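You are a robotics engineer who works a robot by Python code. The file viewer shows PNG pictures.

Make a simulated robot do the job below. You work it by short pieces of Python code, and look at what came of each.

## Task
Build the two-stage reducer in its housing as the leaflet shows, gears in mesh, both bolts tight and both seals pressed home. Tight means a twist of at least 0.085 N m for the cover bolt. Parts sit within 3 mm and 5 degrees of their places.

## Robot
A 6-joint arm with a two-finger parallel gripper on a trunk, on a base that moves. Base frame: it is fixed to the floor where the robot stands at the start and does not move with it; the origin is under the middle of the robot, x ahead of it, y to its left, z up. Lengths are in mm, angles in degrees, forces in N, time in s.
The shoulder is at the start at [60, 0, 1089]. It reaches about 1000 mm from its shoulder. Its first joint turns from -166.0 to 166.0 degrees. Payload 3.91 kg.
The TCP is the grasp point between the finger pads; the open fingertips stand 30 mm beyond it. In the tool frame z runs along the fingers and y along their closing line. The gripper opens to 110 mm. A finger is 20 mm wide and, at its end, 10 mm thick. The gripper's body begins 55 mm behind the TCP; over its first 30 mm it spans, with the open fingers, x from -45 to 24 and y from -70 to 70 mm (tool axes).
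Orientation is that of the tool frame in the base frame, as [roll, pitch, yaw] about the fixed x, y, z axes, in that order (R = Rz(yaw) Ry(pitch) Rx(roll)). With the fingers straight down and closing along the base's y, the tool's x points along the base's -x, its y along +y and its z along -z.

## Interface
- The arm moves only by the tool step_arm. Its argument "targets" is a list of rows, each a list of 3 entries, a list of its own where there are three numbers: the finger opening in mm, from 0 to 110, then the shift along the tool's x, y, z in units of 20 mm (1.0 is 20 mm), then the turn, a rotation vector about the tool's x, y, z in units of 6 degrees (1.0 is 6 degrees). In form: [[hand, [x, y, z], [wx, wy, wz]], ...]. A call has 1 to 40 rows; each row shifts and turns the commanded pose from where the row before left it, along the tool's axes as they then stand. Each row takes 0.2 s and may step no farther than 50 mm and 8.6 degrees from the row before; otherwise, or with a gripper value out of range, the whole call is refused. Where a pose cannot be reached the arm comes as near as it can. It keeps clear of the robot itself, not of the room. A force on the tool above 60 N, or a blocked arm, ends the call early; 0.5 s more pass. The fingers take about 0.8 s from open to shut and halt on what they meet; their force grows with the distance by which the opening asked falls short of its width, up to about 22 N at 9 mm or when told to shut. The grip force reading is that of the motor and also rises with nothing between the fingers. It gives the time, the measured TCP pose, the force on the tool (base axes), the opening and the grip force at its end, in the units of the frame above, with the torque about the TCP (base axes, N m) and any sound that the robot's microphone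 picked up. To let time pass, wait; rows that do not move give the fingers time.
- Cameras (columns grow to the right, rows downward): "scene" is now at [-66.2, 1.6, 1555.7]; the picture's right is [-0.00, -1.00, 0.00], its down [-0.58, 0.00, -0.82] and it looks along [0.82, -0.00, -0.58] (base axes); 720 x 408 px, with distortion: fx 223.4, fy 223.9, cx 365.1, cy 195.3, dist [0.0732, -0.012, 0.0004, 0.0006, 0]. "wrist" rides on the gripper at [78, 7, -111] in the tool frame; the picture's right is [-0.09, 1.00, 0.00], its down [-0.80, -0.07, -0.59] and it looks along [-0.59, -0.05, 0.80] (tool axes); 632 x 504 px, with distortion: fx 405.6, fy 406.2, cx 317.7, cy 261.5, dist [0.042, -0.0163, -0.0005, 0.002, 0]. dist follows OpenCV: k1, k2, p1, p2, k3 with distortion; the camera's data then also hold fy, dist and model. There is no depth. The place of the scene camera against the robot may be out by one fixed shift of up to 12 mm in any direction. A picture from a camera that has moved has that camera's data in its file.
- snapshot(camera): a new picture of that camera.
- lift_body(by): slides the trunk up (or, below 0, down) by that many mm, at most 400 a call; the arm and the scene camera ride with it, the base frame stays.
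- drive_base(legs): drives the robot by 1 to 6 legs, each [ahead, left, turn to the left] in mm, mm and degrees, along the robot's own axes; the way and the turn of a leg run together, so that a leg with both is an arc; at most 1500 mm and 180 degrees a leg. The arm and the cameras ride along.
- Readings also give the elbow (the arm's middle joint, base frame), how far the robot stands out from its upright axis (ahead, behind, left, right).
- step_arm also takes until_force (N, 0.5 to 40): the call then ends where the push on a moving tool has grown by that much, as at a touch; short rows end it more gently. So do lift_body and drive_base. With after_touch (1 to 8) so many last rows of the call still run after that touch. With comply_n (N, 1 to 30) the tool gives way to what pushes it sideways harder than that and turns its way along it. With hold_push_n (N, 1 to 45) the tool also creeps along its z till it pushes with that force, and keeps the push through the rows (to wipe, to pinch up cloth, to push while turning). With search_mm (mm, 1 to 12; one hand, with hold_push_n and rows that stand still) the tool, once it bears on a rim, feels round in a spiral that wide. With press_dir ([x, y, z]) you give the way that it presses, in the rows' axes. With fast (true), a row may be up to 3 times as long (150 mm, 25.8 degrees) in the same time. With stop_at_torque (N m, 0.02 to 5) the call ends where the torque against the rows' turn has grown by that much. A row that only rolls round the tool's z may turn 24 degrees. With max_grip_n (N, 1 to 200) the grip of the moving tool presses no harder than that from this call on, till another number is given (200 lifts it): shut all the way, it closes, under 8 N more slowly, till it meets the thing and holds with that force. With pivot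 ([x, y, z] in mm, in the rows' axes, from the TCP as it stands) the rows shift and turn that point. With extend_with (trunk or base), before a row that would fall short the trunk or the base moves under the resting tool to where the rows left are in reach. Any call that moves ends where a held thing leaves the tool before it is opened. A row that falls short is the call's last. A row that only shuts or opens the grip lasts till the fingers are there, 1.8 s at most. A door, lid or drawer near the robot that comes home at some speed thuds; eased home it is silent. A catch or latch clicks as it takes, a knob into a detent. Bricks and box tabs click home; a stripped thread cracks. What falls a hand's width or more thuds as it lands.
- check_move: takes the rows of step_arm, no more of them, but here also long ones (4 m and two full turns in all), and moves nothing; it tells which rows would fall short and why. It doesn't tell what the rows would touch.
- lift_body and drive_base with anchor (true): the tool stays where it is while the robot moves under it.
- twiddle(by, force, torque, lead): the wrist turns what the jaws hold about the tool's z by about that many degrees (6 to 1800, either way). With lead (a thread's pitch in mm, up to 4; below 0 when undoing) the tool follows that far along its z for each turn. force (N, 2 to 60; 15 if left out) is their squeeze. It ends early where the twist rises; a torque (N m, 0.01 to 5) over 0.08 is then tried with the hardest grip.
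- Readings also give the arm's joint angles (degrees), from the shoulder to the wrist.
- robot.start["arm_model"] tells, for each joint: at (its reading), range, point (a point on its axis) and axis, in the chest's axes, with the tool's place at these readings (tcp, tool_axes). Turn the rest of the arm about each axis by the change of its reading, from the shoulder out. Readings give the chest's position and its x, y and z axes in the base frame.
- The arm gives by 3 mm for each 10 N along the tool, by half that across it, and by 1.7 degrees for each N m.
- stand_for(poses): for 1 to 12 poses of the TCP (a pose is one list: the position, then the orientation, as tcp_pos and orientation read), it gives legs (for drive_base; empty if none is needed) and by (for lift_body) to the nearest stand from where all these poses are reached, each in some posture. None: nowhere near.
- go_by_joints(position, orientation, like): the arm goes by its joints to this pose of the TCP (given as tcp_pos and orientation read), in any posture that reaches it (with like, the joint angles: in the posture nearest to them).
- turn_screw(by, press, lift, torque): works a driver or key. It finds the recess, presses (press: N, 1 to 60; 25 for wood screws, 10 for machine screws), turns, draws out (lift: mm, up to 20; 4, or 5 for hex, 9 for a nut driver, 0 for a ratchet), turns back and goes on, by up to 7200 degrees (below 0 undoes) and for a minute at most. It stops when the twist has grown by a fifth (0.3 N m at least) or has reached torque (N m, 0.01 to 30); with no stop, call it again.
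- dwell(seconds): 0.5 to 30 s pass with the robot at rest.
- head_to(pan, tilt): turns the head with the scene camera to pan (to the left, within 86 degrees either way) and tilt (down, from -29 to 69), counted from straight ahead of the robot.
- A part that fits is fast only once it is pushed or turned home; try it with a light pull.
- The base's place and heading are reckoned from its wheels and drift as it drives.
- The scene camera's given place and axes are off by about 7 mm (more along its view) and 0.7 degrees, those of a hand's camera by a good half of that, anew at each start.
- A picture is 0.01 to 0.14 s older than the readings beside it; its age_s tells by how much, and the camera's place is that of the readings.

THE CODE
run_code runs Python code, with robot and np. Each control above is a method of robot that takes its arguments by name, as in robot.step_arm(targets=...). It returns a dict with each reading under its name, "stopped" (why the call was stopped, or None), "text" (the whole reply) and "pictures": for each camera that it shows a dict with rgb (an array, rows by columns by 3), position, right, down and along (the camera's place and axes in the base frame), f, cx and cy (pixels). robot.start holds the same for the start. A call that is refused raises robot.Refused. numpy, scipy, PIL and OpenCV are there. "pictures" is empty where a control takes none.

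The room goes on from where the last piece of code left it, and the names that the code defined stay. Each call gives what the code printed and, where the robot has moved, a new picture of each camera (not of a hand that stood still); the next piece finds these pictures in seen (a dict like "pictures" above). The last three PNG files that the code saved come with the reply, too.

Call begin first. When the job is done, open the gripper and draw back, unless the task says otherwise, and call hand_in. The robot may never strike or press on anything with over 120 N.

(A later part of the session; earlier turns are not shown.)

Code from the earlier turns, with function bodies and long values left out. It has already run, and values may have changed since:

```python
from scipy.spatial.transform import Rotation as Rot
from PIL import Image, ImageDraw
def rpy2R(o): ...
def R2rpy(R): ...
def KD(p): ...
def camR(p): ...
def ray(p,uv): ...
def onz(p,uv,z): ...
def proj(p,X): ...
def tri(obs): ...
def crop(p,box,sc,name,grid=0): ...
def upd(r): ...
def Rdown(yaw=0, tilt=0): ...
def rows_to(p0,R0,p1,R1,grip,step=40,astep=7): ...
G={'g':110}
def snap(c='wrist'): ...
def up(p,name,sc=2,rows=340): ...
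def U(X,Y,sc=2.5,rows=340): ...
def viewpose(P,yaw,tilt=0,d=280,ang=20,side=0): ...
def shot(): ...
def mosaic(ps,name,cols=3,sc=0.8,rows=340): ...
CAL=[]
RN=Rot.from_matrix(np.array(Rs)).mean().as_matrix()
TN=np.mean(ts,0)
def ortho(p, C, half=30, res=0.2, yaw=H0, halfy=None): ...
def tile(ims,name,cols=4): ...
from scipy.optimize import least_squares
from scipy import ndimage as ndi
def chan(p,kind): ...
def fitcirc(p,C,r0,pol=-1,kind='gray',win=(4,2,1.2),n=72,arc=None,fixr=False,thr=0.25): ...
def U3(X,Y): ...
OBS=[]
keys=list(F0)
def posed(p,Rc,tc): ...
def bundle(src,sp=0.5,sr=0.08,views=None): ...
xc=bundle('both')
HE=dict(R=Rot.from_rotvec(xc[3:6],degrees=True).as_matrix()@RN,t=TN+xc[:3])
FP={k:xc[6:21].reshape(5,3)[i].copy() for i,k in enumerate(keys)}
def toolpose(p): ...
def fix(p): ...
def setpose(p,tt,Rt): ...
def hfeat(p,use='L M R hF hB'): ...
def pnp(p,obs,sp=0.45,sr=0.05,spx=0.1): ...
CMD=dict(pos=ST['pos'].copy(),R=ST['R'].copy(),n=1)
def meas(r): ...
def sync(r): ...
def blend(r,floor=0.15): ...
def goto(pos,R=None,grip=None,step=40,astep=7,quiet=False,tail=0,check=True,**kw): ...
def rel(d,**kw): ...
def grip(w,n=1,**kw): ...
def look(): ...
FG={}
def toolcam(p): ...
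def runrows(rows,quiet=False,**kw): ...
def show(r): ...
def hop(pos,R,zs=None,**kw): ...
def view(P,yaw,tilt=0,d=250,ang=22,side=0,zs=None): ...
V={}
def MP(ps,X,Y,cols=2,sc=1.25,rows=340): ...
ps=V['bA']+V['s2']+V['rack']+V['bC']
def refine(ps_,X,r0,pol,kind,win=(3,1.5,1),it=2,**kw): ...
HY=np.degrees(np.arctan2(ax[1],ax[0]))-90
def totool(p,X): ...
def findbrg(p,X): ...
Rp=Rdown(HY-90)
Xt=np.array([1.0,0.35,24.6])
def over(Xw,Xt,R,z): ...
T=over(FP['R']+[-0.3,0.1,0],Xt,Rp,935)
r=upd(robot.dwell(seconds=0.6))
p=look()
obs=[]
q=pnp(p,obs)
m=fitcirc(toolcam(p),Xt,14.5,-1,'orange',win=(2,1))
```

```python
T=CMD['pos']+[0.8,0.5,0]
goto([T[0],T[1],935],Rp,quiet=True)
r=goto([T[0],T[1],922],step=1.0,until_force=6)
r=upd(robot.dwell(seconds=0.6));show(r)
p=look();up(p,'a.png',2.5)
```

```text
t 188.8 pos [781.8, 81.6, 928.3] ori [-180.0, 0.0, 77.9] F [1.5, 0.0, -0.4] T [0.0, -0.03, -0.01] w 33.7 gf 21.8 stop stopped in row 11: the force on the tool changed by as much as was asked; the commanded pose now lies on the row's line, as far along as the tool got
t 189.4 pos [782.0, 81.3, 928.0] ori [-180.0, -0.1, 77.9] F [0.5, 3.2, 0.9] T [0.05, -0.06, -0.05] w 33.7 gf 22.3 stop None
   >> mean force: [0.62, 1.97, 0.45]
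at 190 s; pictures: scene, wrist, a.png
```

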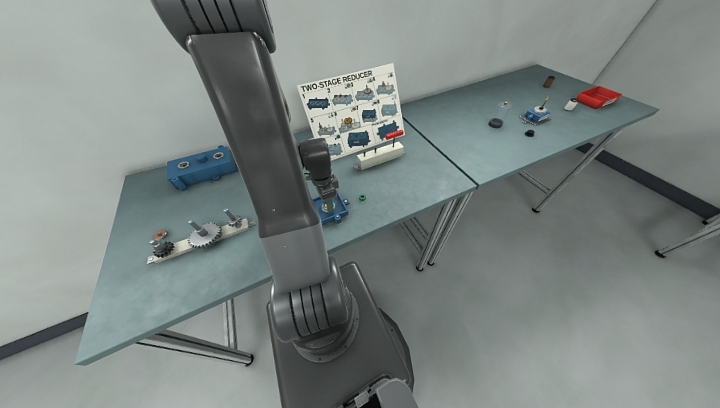

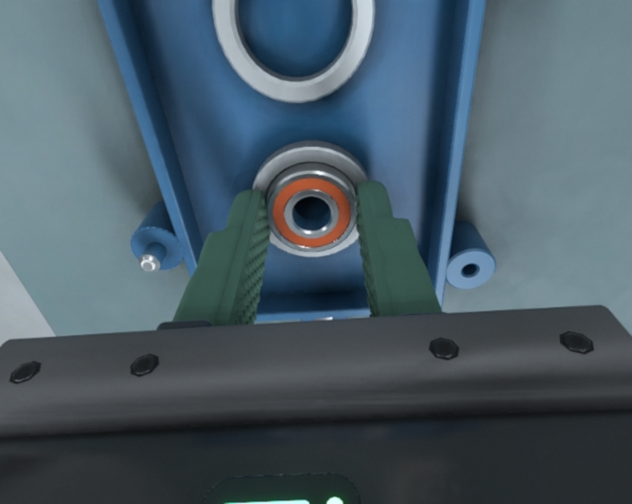

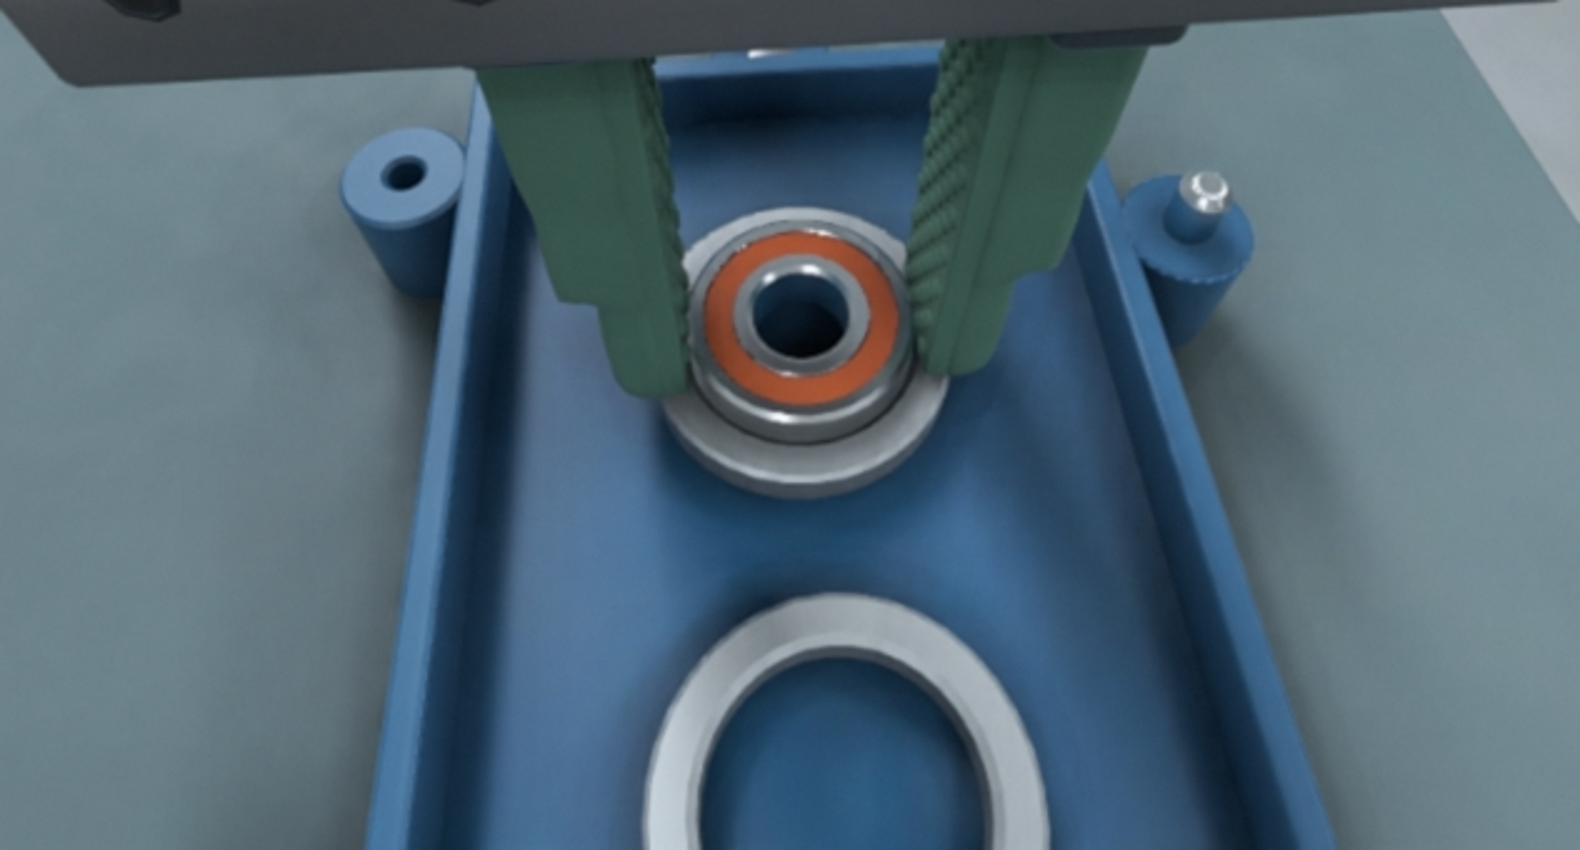

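```python
grip(44,n=2)
rel([0,0,25],step=10)
p1=look()
p2=view(FP['R'],0,0,200,28,zs=980)
X=refine([p1,p2],FP['R']+[0,0,6],14.5,-1,'orange');print(X)
print(refine([p1,p2],FP['R'],23.7,-1,'red'))
up(p2,'a.png',2.5)
```

```text
t 190.9 pos [781.6, 78.8, 927.6] ori [-179.9, -0.1, 77.9] F [0.1, -0.4, 0.2] T [0.03, -0.03, 0.01] w 44.0 gf 0.1 stop None
   >> mean force: [-0.03, 1.37, 1.07]
t 192.0 pos [781.6, 80.2, 952.4] ori [-179.9, -0.1, 77.9] F [-0.4, -0.8, -1.4] T [0.02, -0.01, -0.02] w 44.0 gf 0.1 stop None
(array([782.08,  81.46, 900.23]), [(np.float64(14.55), np.float64(1.0)), (np.float64(14.48), np.float64(1.0))], [array([-0.3, -0.4]), array([-0.3,  0.3])])
(array([782.08,  81.32, 896.81]), [(np.float64(23.68), np.float64(0.9)), (np.float64(23.76), np.float64(0.93))], [array([-0.2, -0.3]), array([-0.2,  0.2])])
at 197 s; pictures: scene, wrist, a.png
```

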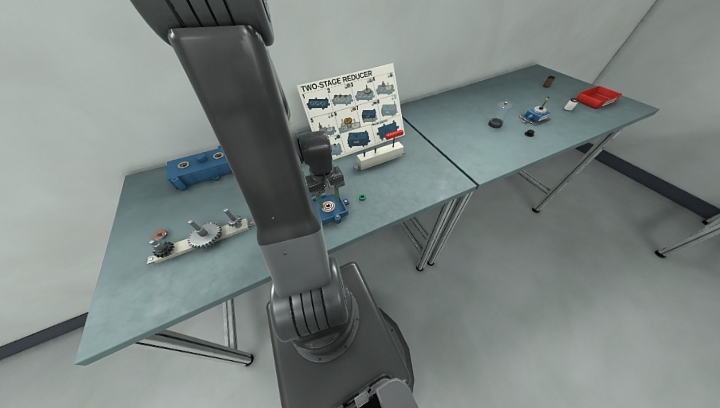

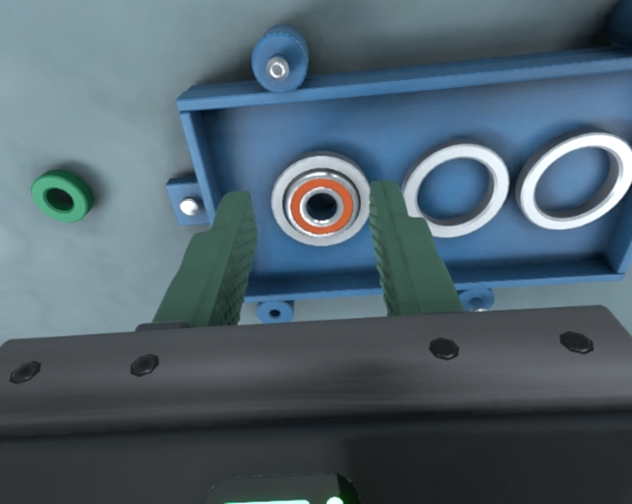

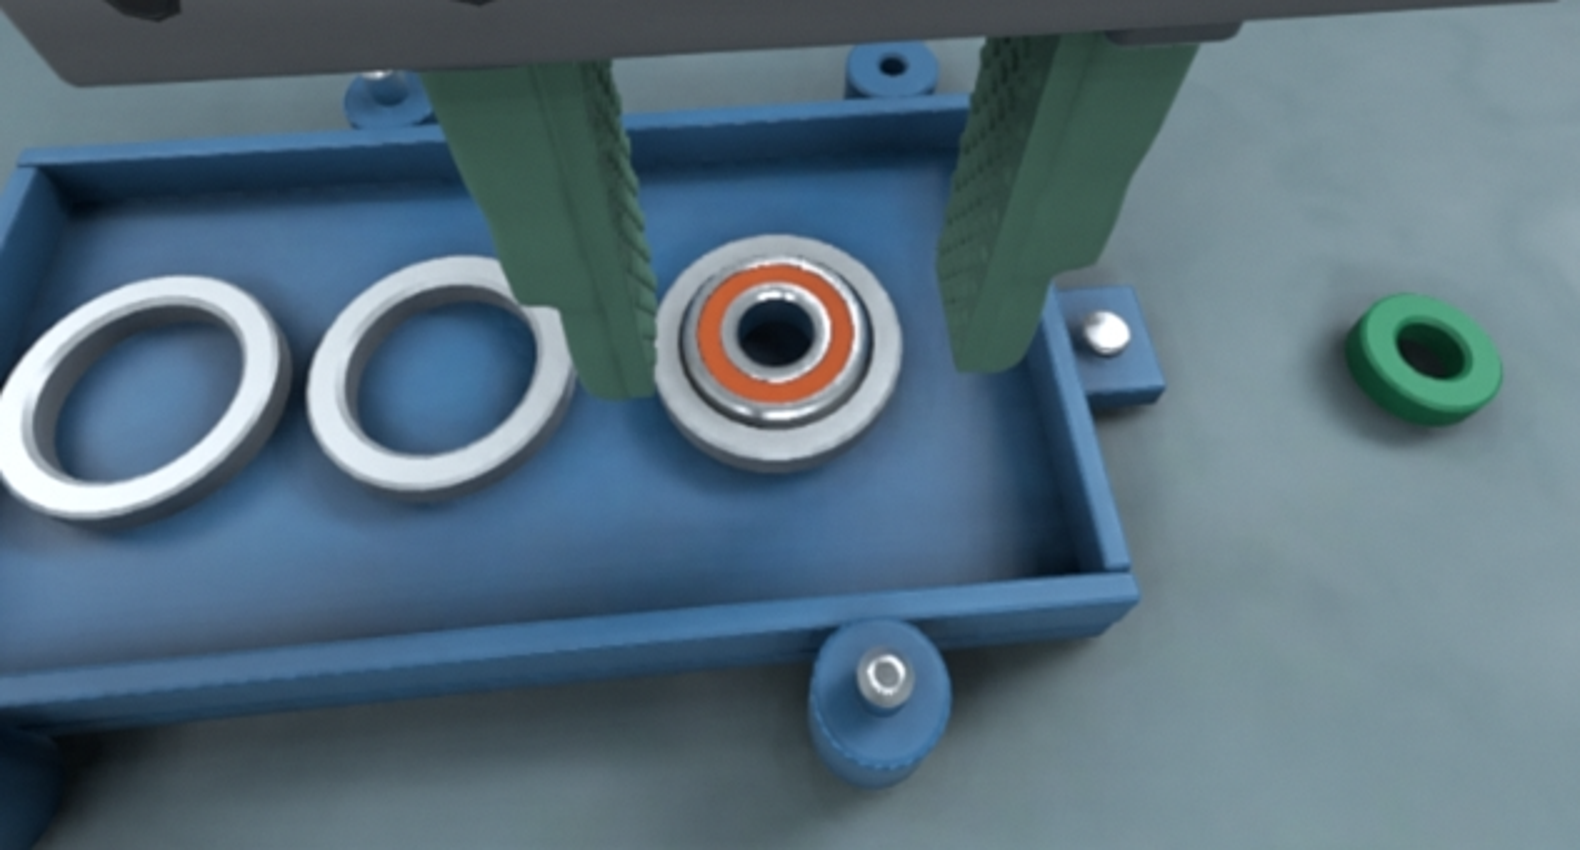

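```python
def press(X,R,z0,z1,F=10,w=0,step=0.8):
    goto([X[0],X[1],z0],R,grip=w,quiet=True)
    r=goto([X[0],X[1],z1],step=step,until_force=F)
    r=upd(robot.dwell(seconds=0.6));show(r)
    return r
grip(0,quiet=True)
r=press(FP['R'],Rdown(HY),936,925,F=12)
p=look();print(p['T'],p.get('Tm'),CMD['pos'])
rel([0,0,40],step=15)
```

```text
t 202.2 pos [782.3, 80.6, 930.0] ori [-180.0, 0.1, 167.6] F [0.1, 0.4, 1.3] T [-0.03, 0.02, -0.03] w 0.2 gf 15.3 stop stopped in row 13: the force on the tool changed by as much as was asked; the commanded pose now lies on the row's line, as far along as the tool got
t 202.8 pos [782.3, 80.6, 930.0] ori [-180.0, 0.1, 167.6] F [0.4, 0.3, 2.0] T [-0.03, -0.04, 0.0] w 0.2 gf 16.2 stop None
   >> mean force: [0.69, -0.08, 1.58]
[782.04  80.9  930.12] [782.37  80.25 930.33] [781.86  81.25 930.  ]
t 204.2 pos [781.3, 81.8, 970.3] ori [-180.0, 0.1, 167.6] F [0.7, -0.3, -0.4] T [-0.01, 0.0, 0.01] w 0.2 gf 16.1 stop None
at 204 s; pictures: scene, wrist
```

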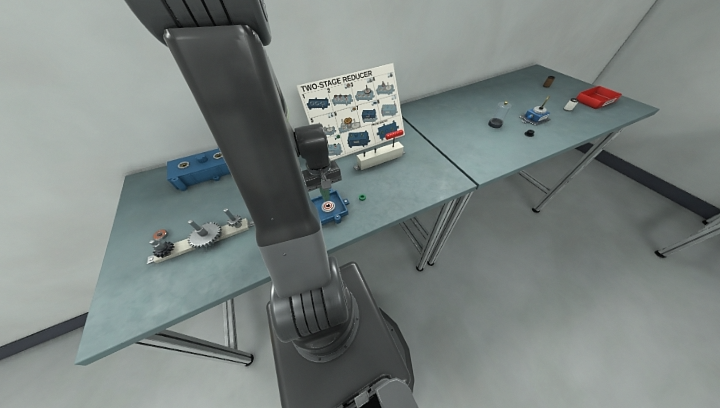

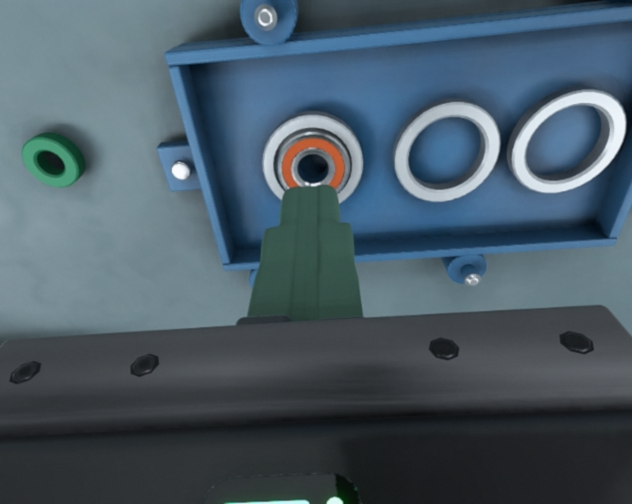

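```python
def bundle2(sp=0.45,sr=0.05):
    N=len(CAL)
    def cams(x):
        dR=Rot.from_rotvec(x[3:6],degrees=True).as_matrix();out=[]
        for i,p in enumerate(CAL):
            Rt=Rot.from_matrix(np.array([camR(p)@RN.T,rpy2R(p['ori'])])).mean().as_matrix();tt=(p['position']-camR(p)@RN.T@TN+p['tcp'])/2
            e=x[21+6*i:27+6*i];Rt=Rot.from_rotvec(e[3:],degrees=True).as_matrix()@Rt;tt=tt+e[:3]
            out.append(posed(p,Rt@dR@RN,tt+Rt@(TN+x[:3])))
        return out
    def f(x):
        cs=cams(x);P=x[6:21].reshape(5,3)
        res=[(proj(cs[i],P[keys.index(k)])-uv)/0.15 for i,k,uv,r in OBS];E=x[21:].reshape(N,6)
        return np.r_[np.ravel(res),(E[:,:3]/sp).ravel(),(E[:,3:]/sr).ravel(),(P[:3,2].mean()-896.7)/0.3]
    s=least_squares(f,xc,loss='soft_l1',f_scale=2);x=s.x
    print(x[:6],x[6:21].reshape(5,3),s.cost);return x
xd=bundle2()
HE_old=dict(HE)
HE.update(R=Rot.from_rotvec(xd[3:6],degrees=True).as_matrix()@RN,t=TN+xd[:3])
FP.update({k:xd[6:21].reshape(5,3)[i].copy() for i,k in enumerate(keys)})
ims=[]
for w in (20,110):
    p=FG[w];im=crop(p,(140,160,490,270),4.5,None);d=ImageDraw.Draw(im);q=toolcam(p)
    for sx in(-10,10):
        for sy in (-1,1):
            u,v=(proj(q,[sx,sy*p['w']/2,30])+0.5-[140,160])*4.5;d.ellipse([u-2,v-2,u+2,v+2],fill=(255,0,0))
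    ims.append(np.array(im))
tile(ims,'a.png',1)
G['g']=56
Rp=Rdown(HY-90)
XC=onz(fix(V['bC'][0]),proj(V['bC'][0],[1027.28,548.1,886.99]),891.8);print(XC)
hop([XC[0],XC[1],1000],Rp)
p=look();X=findbrg(p,XC)
```

```text
[-3.69  2.04  0.96  0.07  0.74 -0.41] [[806.79 195.24 896.53]
 [795.24 142.64 896.52]
 [781.8   81.23 896.58]
 [747.97 220.43 902.69]
 [836.6   37.34 902.69]] 44.397571698198135
[1026.15  548.27  891.8 ]
t 209.9 pos [1025.0, 548.2, 999.5] ori [-179.9, 0.1, 77.7] F [-0.7, 0.0, -0.3] T [0.03, -0.03, 0.0] w 55.7 gf 0.1 stop None
  brg [1027.11  548.78  891.8 ] 14.6 1.0 [1027.07  548.75  891.8 ] 10.39 1.0
at 210 s; pictures: scene, wrist, a.png
```

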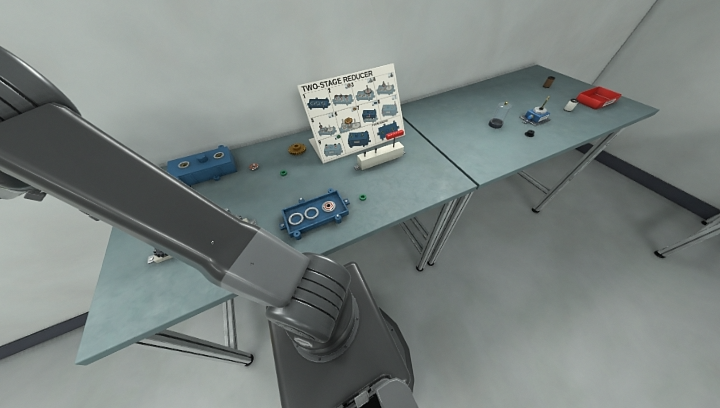

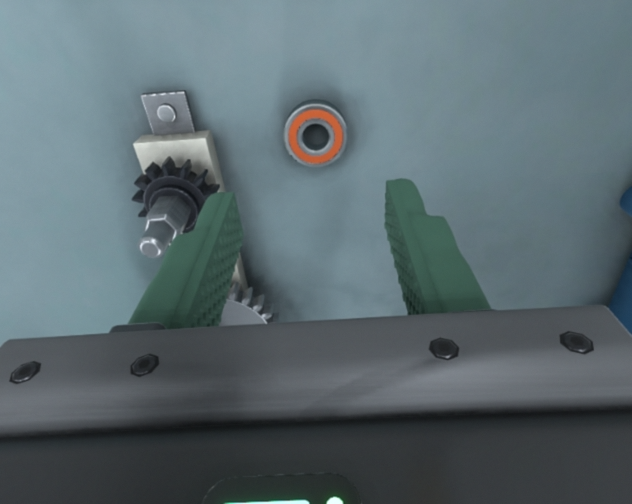

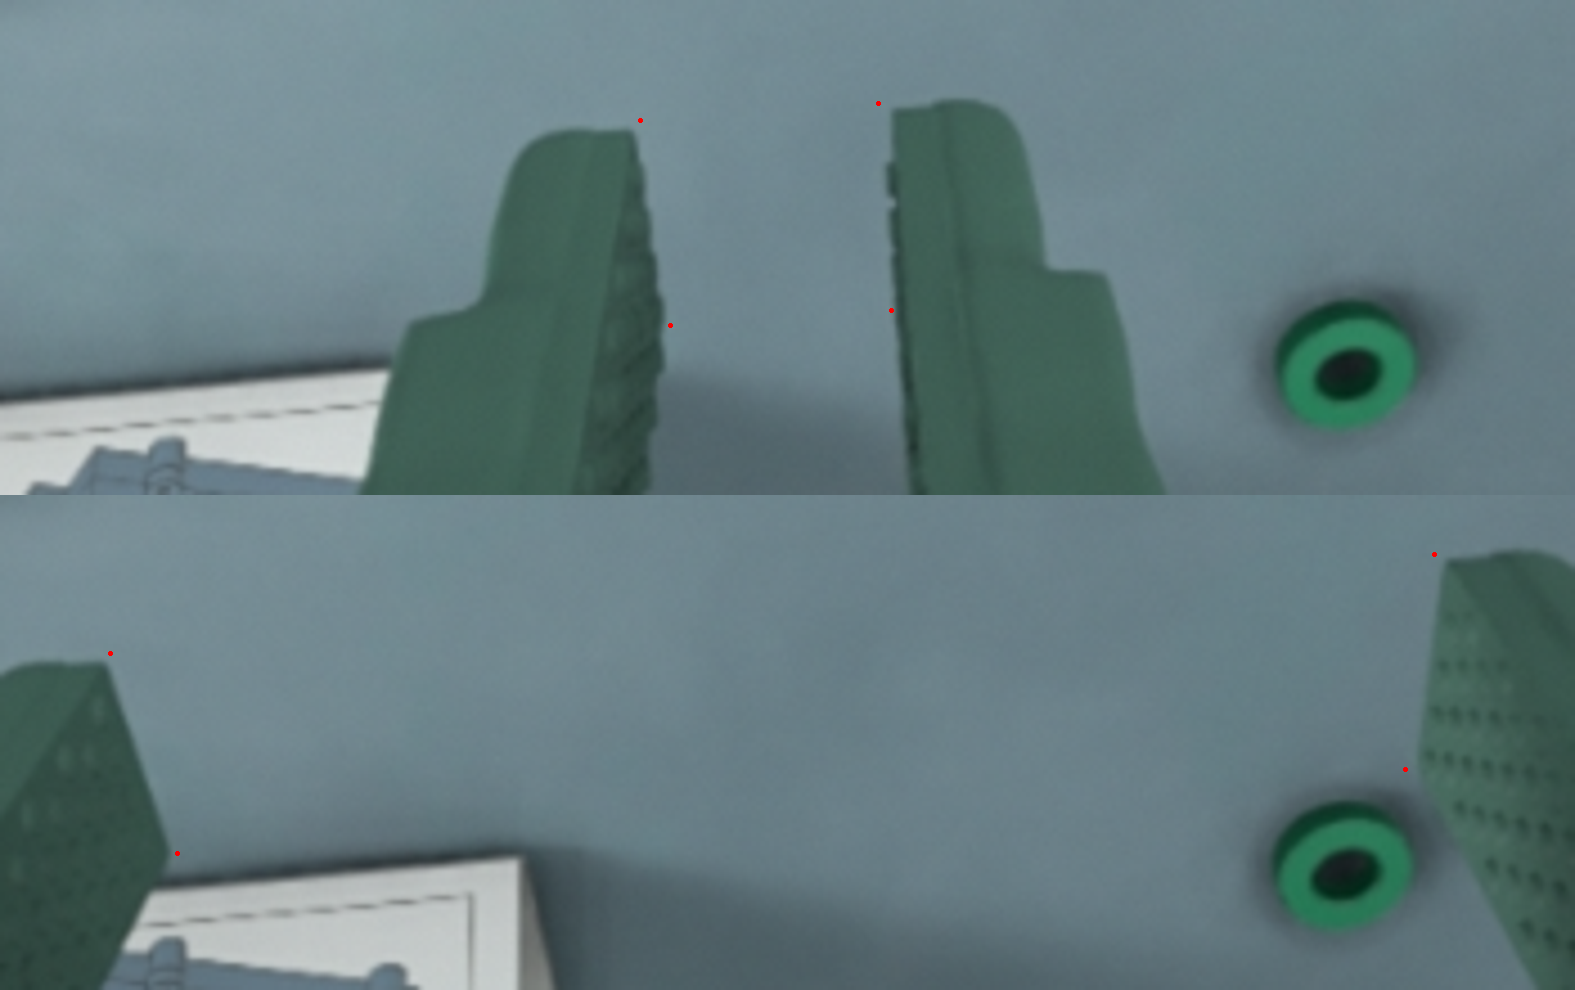

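```python
ZB=891.8
def pickbrg(X,Rp):
    goto([X[0],X[1],940],Rp,grip=48,step=15,quiet=True)
    p=look();X=findbrg(p,[X[0],X[1],ZB])
    r=goto([X[0],X[1],916],Rp,step=8,until_force=5)
    assert not r['stopped']
    r=grip(0)
    assert 32<r['grip_width']<35
    p=look();X=findbrg(p,X);Xt=totool(p,X);print(Xt)
    rel([0,0,30],step=15,quiet=True)
    p=look();m=fitcirc(toolcam(p),Xt,14.5,-1,'orange',win=(2,1));m2=fitcirc(toolcam(p),Xt,10.35,1,'orange',win=(2,1));print(m,m2)
    return (m['C']+m2['C'])/2
def seatoff(p):
    o=[]
    for k in 'LMR':
        m=fitcirc(p,FP[k],23.7,-1,'red',win=(2.5,1.5,1.2),fixr=True)
        if m and m['inl']>0.3: print('  ',k,m['C']-FP[k],round(m['inl'],2),round(m['rms'],2));o.append(m['C']-FP[k])
    return np.mean(o,0)
Xt=pickbrg(X,Rp)
hop(over(FP['M'],Xt,Rp,945),Rp)
p=look();off=seatoff(p);print(p['T'],CMD['pos'])
```

```text
brg [1025.73  547.4   891.8 ] 13.78 0.2777777777777778 [1026.75  547.62  891.8 ] 10.02 0.3055555555555556
t 213.7 pos [1028.3, 548.2, 915.3] ori [-179.9, 0.1, 77.7] F [-0.2, 0.0, 0.7] T [0.0, 0.0, 0.05] w 47.6 gf 0.0 stop None
t 214.6 pos [1028.4, 548.2, 915.2] ori [-179.8, 0.3, 77.7] F [0.3, 1.0, 0.3] T [0.02, 0.01, 0.03] w 0.1 gf 16.9 stop None
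   >> mean force: [0.05, -0.04, -0.16]
Traceback (most recent call last):
  File "code34", line 20, in <module>
    Xt=pickbrg(X,Rp)
  File "code34", line 9, in pickbrg
    assert 32<r['grip_width']<35
           ^^^^^^^^^^^^^^^^^^^^^
AssertionError
at 215 s; pictures: scene, wrist
```

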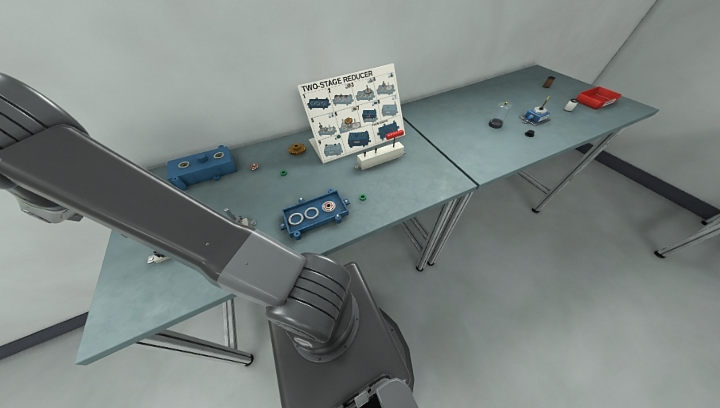

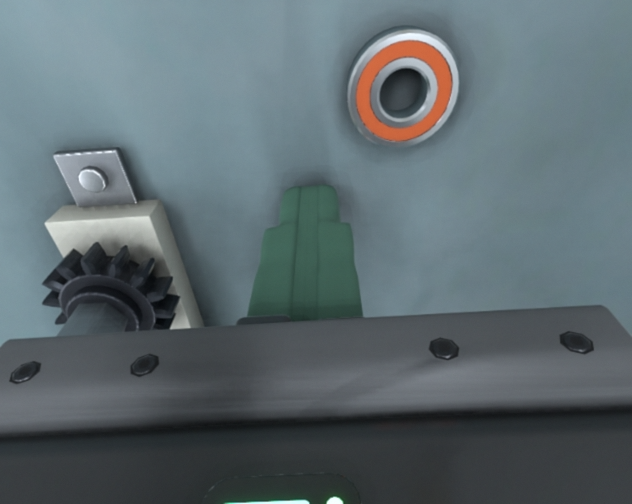

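```python
p=look();print(p['T'],CMD,p['tcp'],p['q'])
print(robot.dwell(seconds=0.5)['text'])
print('bearing now',onz(p,(403,88),ZB),'rack screw',onz(p,(92,179),884),'rack corner',onz(p,(45,223),891.5))
p6=fix(V['rack'][2]);print('rack screw before',onz(p6,MP(ps,347,1571)[1],884))
rel([0,0,60],grip=48,step=15)
p=look();print(onz(p,(403,88),ZB))
```

```text
[1027.27  547.61  915.6 ] {'pos': array([1026.99,  547.71,  915.89]), 'R': array([[ 0.21,  0.98, -0.  ],
       [ 0.98, -0.21, -0.  ],
       [-0.  , -0.  , -1.  ]]), 'n': 9, 'e': array([ 1.55,  0.58, -0.7 ])} [1028.4  548.2  915.2] [-45.3, 57.0, 0.0, 67.3, 0.0, 56.0, 135.3]
time: 215.7
tcp_pos: [1028.4, 548.2, 915.2]
orientation: [-179.8, 0.3, 77.7]
ft_force: [-0.4, -0.2, 0.3]
mean force: [0.04, 0.45, -0.34]
torque: [0.0, -0.02, 0.02]
grip_width: 0.1
grasp_force: 16.6
joint angles: [-45.4, 57.0, 0.0, 67.3, 0.0, 56.0, 135.3]
elbow: [765.7, 456.0, 1365.2]
trunk travel left (down, up): [-504.0, 36.0]
robot x, y, heading: [426.7, 283.5, -12.4]
stands out: [587.0, 280.0, 489.0, 280.0]
chest position: [429.5, 287.8, 1088.9]
chest axes: [[0.9768, -0.2143, -0.0012], [0.2143, 0.9768, -0.0016], [0.0015, 0.0013, 1.0]]
head pan, tilt: [-25.0, 50.1]
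bearing now [1068.13  582.1   891.8 ] rack screw [952.33 581.89 884.  ] rack corner [929.89 573.44 891.5 ]
rack screw before [953.22 582.48 884.  ]
t 216.8 pos [1026.5, 548.1, 975.4] ori [179.8, 0.2, 77.8] F [-0.5, -0.4, -0.2] T [0.02, 0.02, 0.01] w 47.5 gf 0.0 stop None
[1074.87  565.56  891.8 ]
at 217 s; pictures: scene, wrist
```

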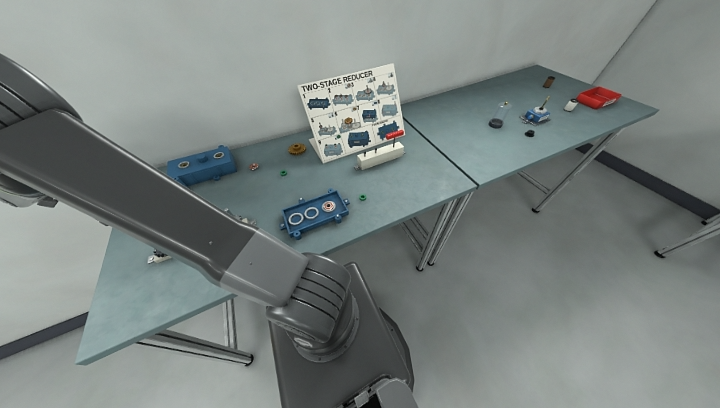

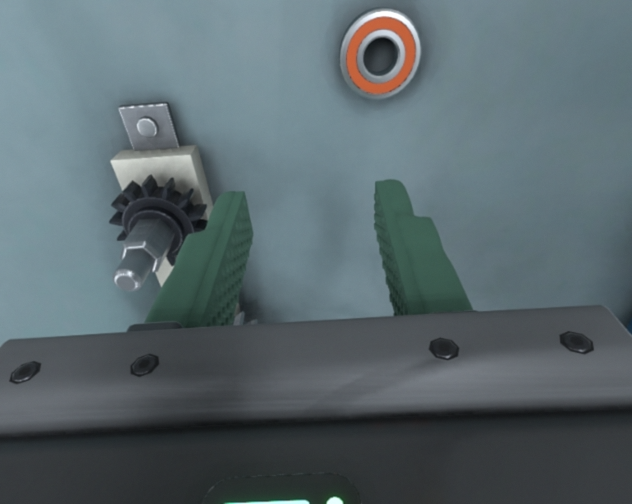

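```python
def findbrg(p,X):
    o=chan(p,'orange');o[335:]=0
    lab,nl=ndi.label(ndi.binary_fill_holes(o>45))
    best=None
    for i in range(1,nl+1):
        ys,xs=np.nonzero(lab==i)
        if len(ys)<200: continue
        Y=onz(p,(xs.mean(),ys.mean()),X[2]);d=np.linalg.norm(Y-X)
        if best is None or d<best[0]: best=(d,Y)
    if best and best[0]>2.5: print('  blob is off by',best[0]);X=best[1]
    m=fitcirc(p,X,14.6,-1,'orange',win=(3,1.5,1));m2=fitcirc(p,m['C'],10.35,1,'orange',win=(1.5,1))
    print('  brg',m['C'],round(m['r'],2),round(m['inl'],2),m2['C'],round(m2['r'],2),round(m2['inl'],2))
    assert m2['inl']>0.6
    return (m['C']+m2['C'])/2 if m['inl']>0.5 else m2['C']
def pickbrg(X,Rp):
    for i in range(3):
        goto([X[0],X[1],940],Rp,grip=50,step=15,quiet=True)
        p=look();Y=findbrg(p,np.array([X[0],X[1],ZB]));d=np.linalg.norm(Y[:2]-X[:2]);X=Y
        if d<2.5: break
    r=goto([X[0],X[1],916],Rp,step=8,until_force=5)
    assert not r['stopped']
    p=look();Y=findbrg(p,X);assert np.linalg.norm(totool(p,Y)[:2])<2.5
    r=grip(0)
    assert 32<r['grip_width']<35
    p=look();X=findbrg(p,X);Xt=totool(p,X);print(Xt)
    rel([0,0,30],step=15,quiet=True)
    p=look();m=fitcirc(toolcam(p),Xt,14.5,-1,'orange',win=(2,1));m2=fitcirc(toolcam(p),Xt,10.35,1,'orange',win=(2,1));print(m,m2)
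    return (m['C']+m2['C'])/2
X=findbrg(p,np.array([1068,582,ZB]))
goto([X[0],X[1],975],Rp,quiet=True)
Xt=pickbrg(X,Rp)
hop(over(FP['M'],Xt,Rp,945),Rp)
p=look();off=seatoff(p);print(p['T'],CMD['pos'])
```

```text
brg [1067.61  580.78  891.8 ] 14.6 1.0 [1067.67  580.85  891.8 ] 10.43 1.0
  brg [1068.02  580.93  891.8 ] 14.53 1.0 [1067.98  580.9   891.8 ] 10.43 1.0
t 221.7 pos [1067.3, 582.2, 915.2] ori [179.8, 0.1, 77.7] F [-0.1, 0.8, 0.2] T [-0.01, 0.0, 0.0] w 49.6 gf 0.1 stop None
  brg [1068.6   580.59  891.8 ] 14.53 1.0 [1068.57  580.5   891.8 ] 10.45 1.0
t 223.3 pos [1067.6, 581.9, 915.3] ori [-179.9, 0.4, 77.7] F [0.4, 0.8, 0.0] T [-0.03, -0.01, -0.01] w 33.9 gf 22.0 stop None
   >> mean force: [-0.4, 0.03, 0.25]
  brg [1067.78  580.61  891.8 ] 14.53 1.0 [1067.71  580.49  891.8 ] 10.45 1.0
[-0.39  0.26 23.56]
{'C': array([-0.31,  0.28, 23.56]), 'r': np.float64(14.514818008911488), 'uv': array([311.18, 217.01]), 'inl': np.float64(1.0), 'rms': np.float64(0.06075886032056916)} {'C': array([-0.45,  0.24, 23.56]), 'r': np.float64(10.44005142541881), 'uv': array([311.12, 217.35]), 'inl': np.float64(1.0), 'rms': np.float64(0.04078105895359286)}
t 231.2 pos [793.5, 144.6, 944.8] ori [-180.0, 0.3, 77.7] F [-0.1, -0.5, -0.8] T [0.01, -0.02, 0.02] w 34.0 gf 22.0 stop None
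   L [ 0.61 -0.44  0.  ] 0.57 0.18
   M [ 0.79 -0.12  0.  ] 0.5 0.16
   R [ 0.51 -0.11  0.  ] 0.36 0.16
[794.32 143.32 944.93] [794.83 143.3  944.97]
at 232 s; pictures: scene, wrist
```

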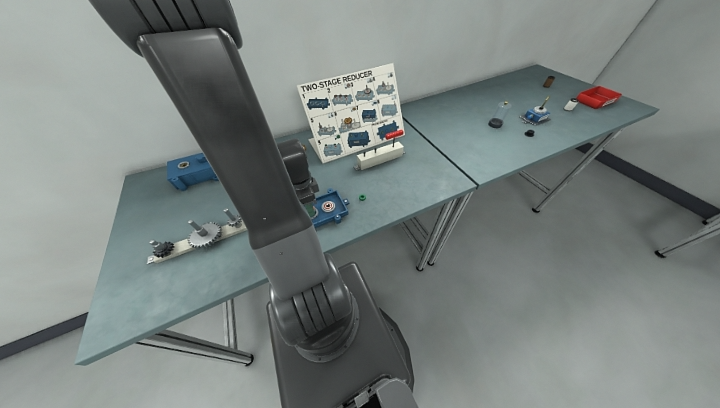

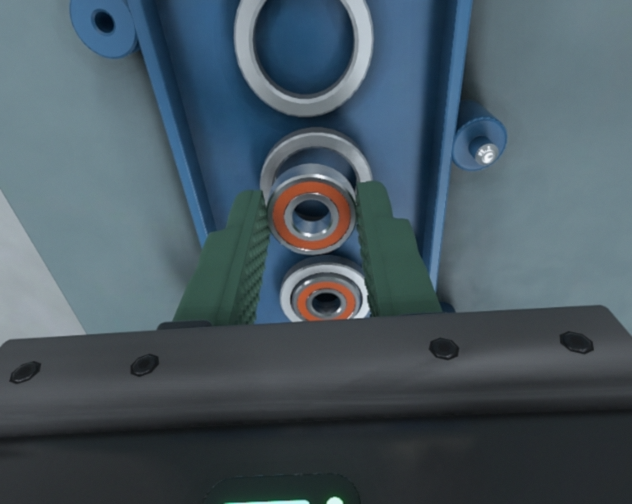

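```python
def meanF(t=0.6):
    r=upd(robot.dwell(seconds=t));return np.array(r['mean force'] if 'mean force' in r else r['ft_force'],float),r
def insertbrg(k,Xt,p,off):
    d=FP[k]+off-(p['T']+p['Rt']@Xt);d[2]=0;print('corr',d)
    T=CMD['pos']+d
    for i in range(4):
        goto([T[0],T[1],935.5],Rp,step=6,quiet=True)
        r=goto([T[0],T[1],924],step=1.0,until_force=5)
        F,r=meanF();print('F',F,'z',CMD['pos'][2])
        if CMD['pos'][2]<929.5: return True
        f=F[:2]/max(np.linalg.norm(F[:2]),1e-6)
        T[:2]+=0.7*f
    return False
ok=insertbrg('M',Xt,p,off)
if ok:
    grip(44,n=2,quiet=True);rel([0,0,20],step=10,quiet=True)
    p=look();print(findbrg(p,FP['M']+[0,0,3.4])-FP['M'],seatoff(p))
```

```text
corr [ 1.41 -0.41  0.  ]
t 235.1 pos [795.9, 143.1, 928.7] ori [-179.8, 0.0, 77.4] F [-2.6, 1.7, 0.9] T [-0.02, 0.06, 0.01] w 34.0 gf 21.3 stop stopped in row 10: the force on the tool changed by as much as was asked; the commanded pose now lies on the row's line, as far along as the tool got
F [-2.22  0.72  1.44] z 928.7024927897949
  brg [796.1  142.06 899.92] 14.75 1.0 [796.05 142.01 899.92] 10.57 1.0
   L [ 0.75 -0.45  0.  ] 0.5 0.19
   M [ 0.66 -0.63  0.  ] 0.58 0.21
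   R [ 0.79 -0.23  0.  ] 0.53 0.22
[ 0.84 -0.61  3.4 ] [ 0.74 -0.44  0.  ]
at 239 s; pictures: scene, wrist
```

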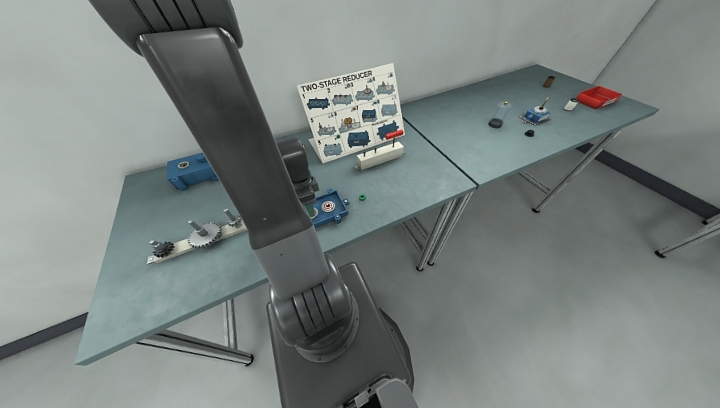

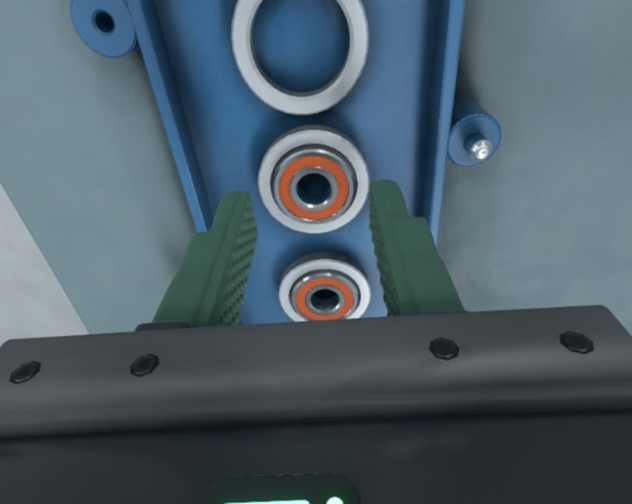

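```python
G['g']=110
V['cov']=[view([1215,320,950],0,0,260,26,zs=1060),view([1160,210,892],0,0,300,20,zs=1060)]
hop([1155,205,1060],Rp);p=look();V['cov'].append(p)
mosaic(V['cov'],'a.png',2,1.25)
```

```text
t 248.7 pos [1155.7, 205.3, 1061.9] ori [179.9, 0.0, 77.6] F [0.0, -0.2, -0.2] T [0.0, -0.02, 0.02] w 110.0 gf 0.0 stop None
at 249 s; pictures: scene, wrist, a.png
```

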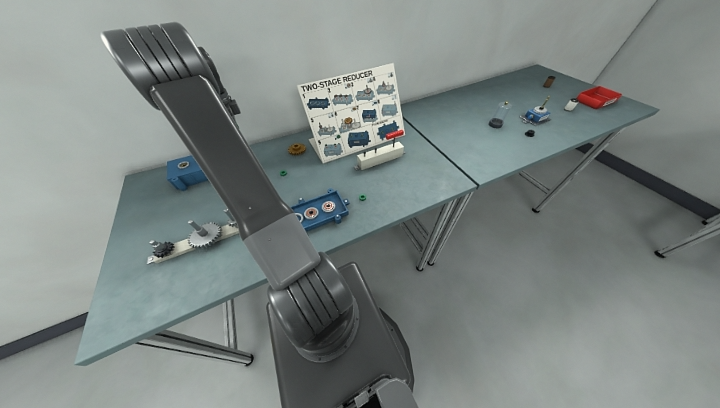

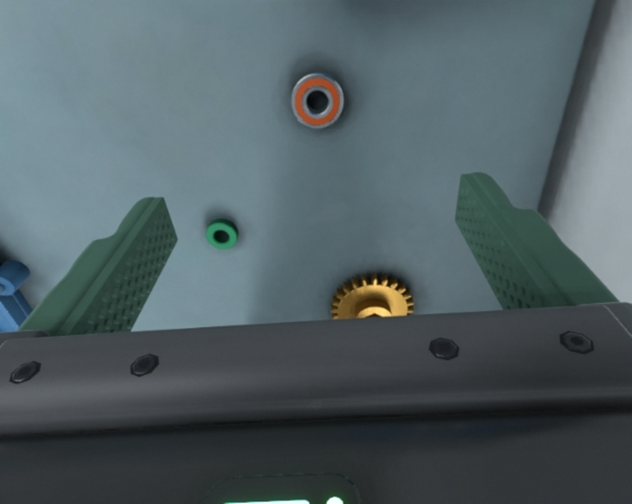

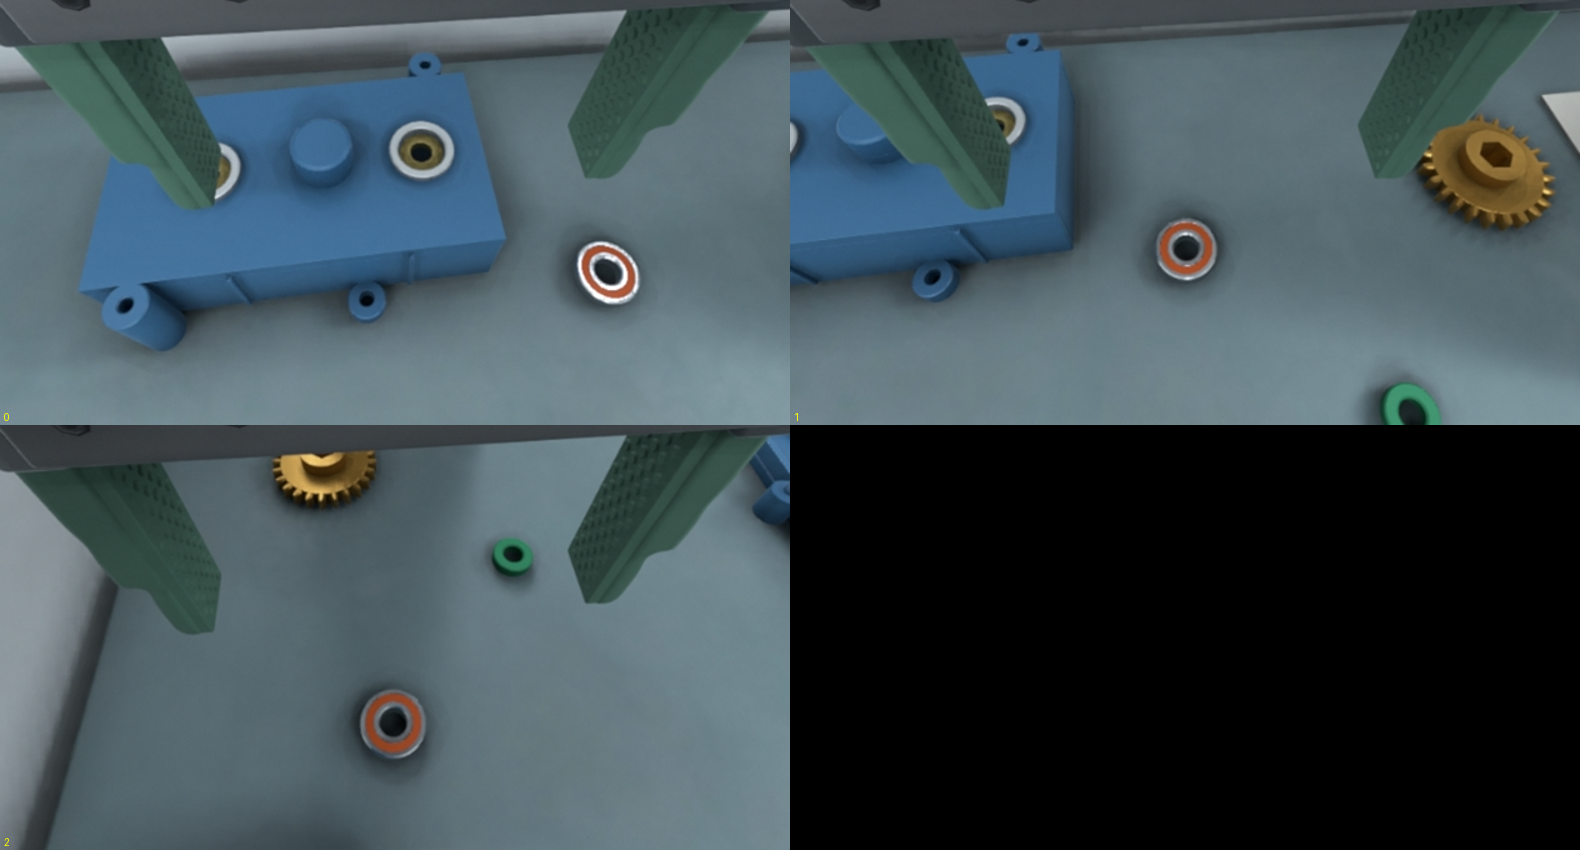

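```python
ps=V['cov']
print('cover corner top',tri([MP(ps,504,238),MP(ps,1058,212)]))
print('cover corner back',tri([MP(ps,463,73),MP(ps,1058,51)]))
print('cover corner bottom',tri([MP(ps,490,270),MP(ps,1073,247)]))
print('boss hole',tri([MP(ps,425,64),MP(ps,1022,42)]))
print('lug hole',tri([MP(ps,367,299),MP(ps,932,277)]))
print('knob',onz(*MP(ps,322,143),970))
print('gear',onz(*MP(ps,1495,152),904))
print('wall foot',onz(*MP(ps,45,848),880),onz(*MP(ps,117,590),880))
X=findbrg(ps[2],np.array([1155,205,ZB]))
```

```text
cover corner top (array([1181.11,  268.66,  930.32]), [array([-0. ,  0.2]), array([ 0. , -0.2])])
cover corner back (array([1282.29,  251.39,  936.82]), [array([ 0. , -0.3]), array([-0. ,  0.3])])
cover corner bottom (array([1179.44,  269.34,  884.21]), [array([-0. ,  0.4]), array([ 0.1, -0.4])])
boss hole (array([1296.23,  271.42,  936.59]), [array([ 0. , -0.2]), array([-0. ,  0.2])])
lug hole (array([1182.34,  342.31,  893.97]), [array([-0.,  0.]), array([ 0., -0.])])
knob [1238.9   346.34  970.  ]
gear [1155.02   14.24  904.  ]
wall foot [1331.01  210.19  880.  ] [1301.27   75.95  880.  ]
  blob is off by 4.551756011423275
  brg [1157.81  208.    891.8 ] 14.56 1.0 [1157.81  207.92  891.8 ] 10.44 1.0
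at 249 s; pictures: none, as the robot has not moved
```

```python
Xt=pickbrg(X,Rp)
hop(over(FP['L'],Xt,Rp,945),Rp,zs=1020)
p=look();off=seatoff(p);print(p['T'],CMD['pos'])
ok=insertbrg('L',Xt,p,off)
if ok:
    grip(44,n=2,quiet=True);rel([0,0,20],step=10,quiet=True)
    p=look();print(findbrg(p,FP['L']+[0,0,3.4])-FP['L'],seatoff(p))
```

```text
brg [1158.05  208.2   891.8 ] 14.45 1.0 [1158.04  208.13  891.8 ] 10.46 1.0
t 253.3 pos [1158.0, 209.0, 915.1] ori [-179.9, -0.1, 77.8] F [0.5, 0.4, 0.1] T [-0.01, -0.03, 0.0] w 49.5 gf 0.0 stop None
  brg [1157.96  208.51  891.8 ] 14.36 1.0 [1157.96  208.37  891.8 ] 10.44 1.0
t 255.1 pos [1158.1, 208.7, 915.0] ori [179.9, -0.1, 77.9] F [-0.3, 0.4, 0.6] T [-0.02, 0.0, 0.01] w 33.8 gf 21.8 stop None
   >> mean force: [0.01, -0.05, 0.09]
  brg [1158.02  208.52  891.8 ] 14.43 1.0 [1158.03  208.42  891.8 ] 10.49 1.0
[ 0.13  0.26 23.81]
{'C': array([ 0.17,  0.22, 23.81]), 'r': np.float64(14.448776041613828), 'uv': array([310.94, 215.58]), 'inl': np.float64(1.0), 'rms': np.float64(0.04913764928621189)} {'C': array([ 0.07,  0.29, 23.81]), 'r': np.float64(10.476282035796313), 'uv': array([311.13, 215.81]), 'inl': np.float64(1.0), 'rms': np.float64(0.04114655123744631)}
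t 261.6 pos [806.4, 195.6, 945.2] ori [179.9, -0.1, 77.9] F [0.9, 0.2, 0.8] T [0.0, 0.0, -0.03] w 33.8 gf 22.6 stop None
   L [ 0.35 -0.08  0.  ] 0.46 0.2
   M [ 0.12 -0.89  0.  ] 0.42 0.24
[806.42 195.36 944.77] [806.49 195.24 945.03]
corr [ 0.3  -0.67  0.  ]
t 264.8 pos [807.6, 195.6, 933.4] ori [-180.0, 0.0, 77.4] F [-0.3, 1.3, 0.4] T [0.02, -0.02, -0.01] w 33.8 gf 22.5 stop stopped in row 7: the force on the tool changed by as much as was asked; the commanded pose now lies on the row's line, as far along as the tool got
F [-0.05  1.17  0.08] z 933.4119538332009
t 267.8 pos [806.9, 195.9, 931.0] ori [-180.0, 0.0, 77.4] F [-0.7, 0.8, -0.8] T [-0.04, 0.02, 0.01] w 33.8 gf 21.6 stop stopped in row 7: the force on the tool changed by as much as was asked; the commanded pose now lies on the row's line, as far along as the tool got
F [-0.44 -0.06  0.07] z 930.9995557917921
t 271.1 pos [807.1, 195.0, 929.9] ori [-180.0, 0.0, 77.4] F [-0.3, 0.8, 0.5] T [-0.01, 0.05, 0.01] w 33.8 gf 22.0 stop stopped in row 8: the force on the tool changed by as much as was asked; the commanded pose now lies on the row's line, as far along as the tool got
F [0.03 0.35 0.08] z 929.8758311832286
t 274.9 pos [806.1, 197.1, 928.5] ori [179.8, -0.1, 77.8] F [3.0, 1.1, -0.4] T [0.03, -0.06, 0.04] w 33.8 gf 22.2 stop stopped in row 11: the force on the tool changed by as much as was asked; the commanded pose now lies on the row's line, as far along as the tool got
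F [ 2.54  0.72 -0.39] z 928.5059983664822
  brg [806.5  195.58 899.93] 14.65 1.0 [806.46 195.51 899.93] 10.5 1.0
   L [-0.5  -0.03  0.  ] 0.64 0.21
   M [-0.53  0.06  0.  ] 0.67 0.22
[-0.31  0.31  3.4 ] [-0.52  0.01  0.  ]
at 278 s; pictures: scene, wrist
```

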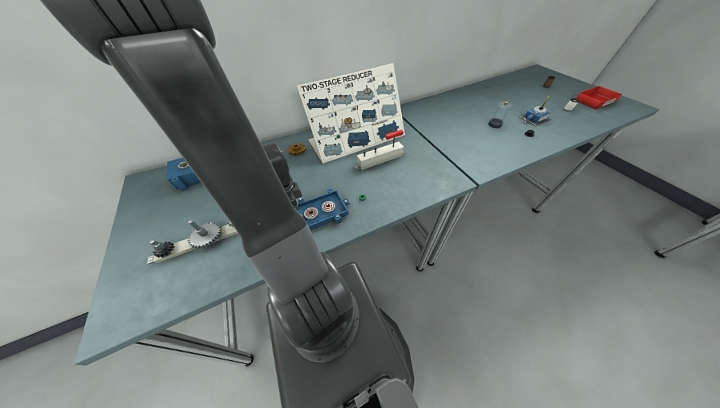

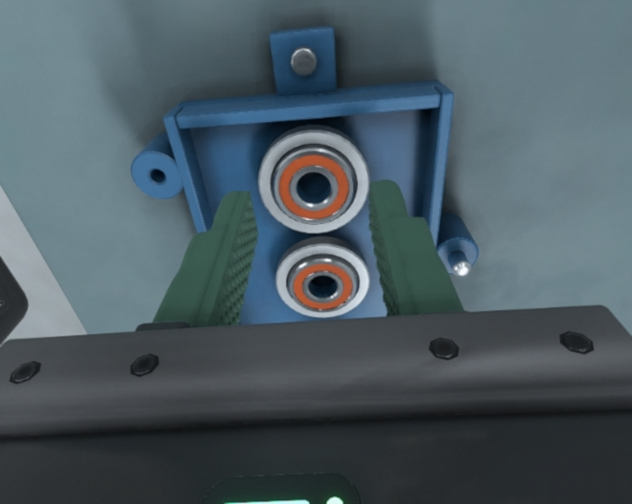

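```python
grip(0,quiet=True)
for k in 'LM':
    r=press(FP[k],Rp,936,925,F=12);goto([*CMD['pos'][:2],945],quiet=True)
goto([*CMD['pos'][:2],1050],grip=110,quiet=True)
V['side']=[view(P,0,28,230,24,zs=1050) for P in ([903,351,925],[920,440,925],[944,541,920])]
mosaic(V['side'],'a.png',1,2)
print([p['T'] for p in V['side']])
```

```text
t 282.4 pos [808.1, 194.8, 930.8] ori [-180.0, -0.1, 77.7] F [0.0, -0.2, 1.1] T [-0.05, 0.02, 0.0] w 0.0 gf 13.0 stop stopped in row 13: the force on the tool changed by as much as was asked; the commanded pose now lies on the row's line, as far along as the tool got
t 282.9 pos [807.6, 194.7, 930.8] ori [179.9, -0.2, 77.7] F [0.3, 0.1, 1.6] T [0.02, 0.01, 0.05] w 0.0 gf 12.5 stop None
   >> mean force: [0.63, 0.23, 1.46]
t 287.6 pos [796.2, 142.8, 930.7] ori [179.9, 0.0, 77.4] F [1.0, -1.0, 0.6] T [-0.03, -0.04, 0.01] w 0.0 gf 12.7 stop stopped in row 13: the force on the tool changed by as much as was asked; the commanded pose now lies on the row's line, as far along as the tool got
t 288.2 pos [796.2, 142.8, 930.7] ori [179.9, 0.0, 77.4] F [0.8, -0.6, 0.7] T [0.0, -0.01, 0.05] w 0.0 gf 12.9 stop None
   >> mean force: [0.34, -0.56, 0.95]
[array([ 843.66,  361.77, 1004.77]), array([ 860.59,  449.93, 1004.66]), array([884.62, 551.51, 999.46])]
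at 301 s; pictures: scene, wrist
```

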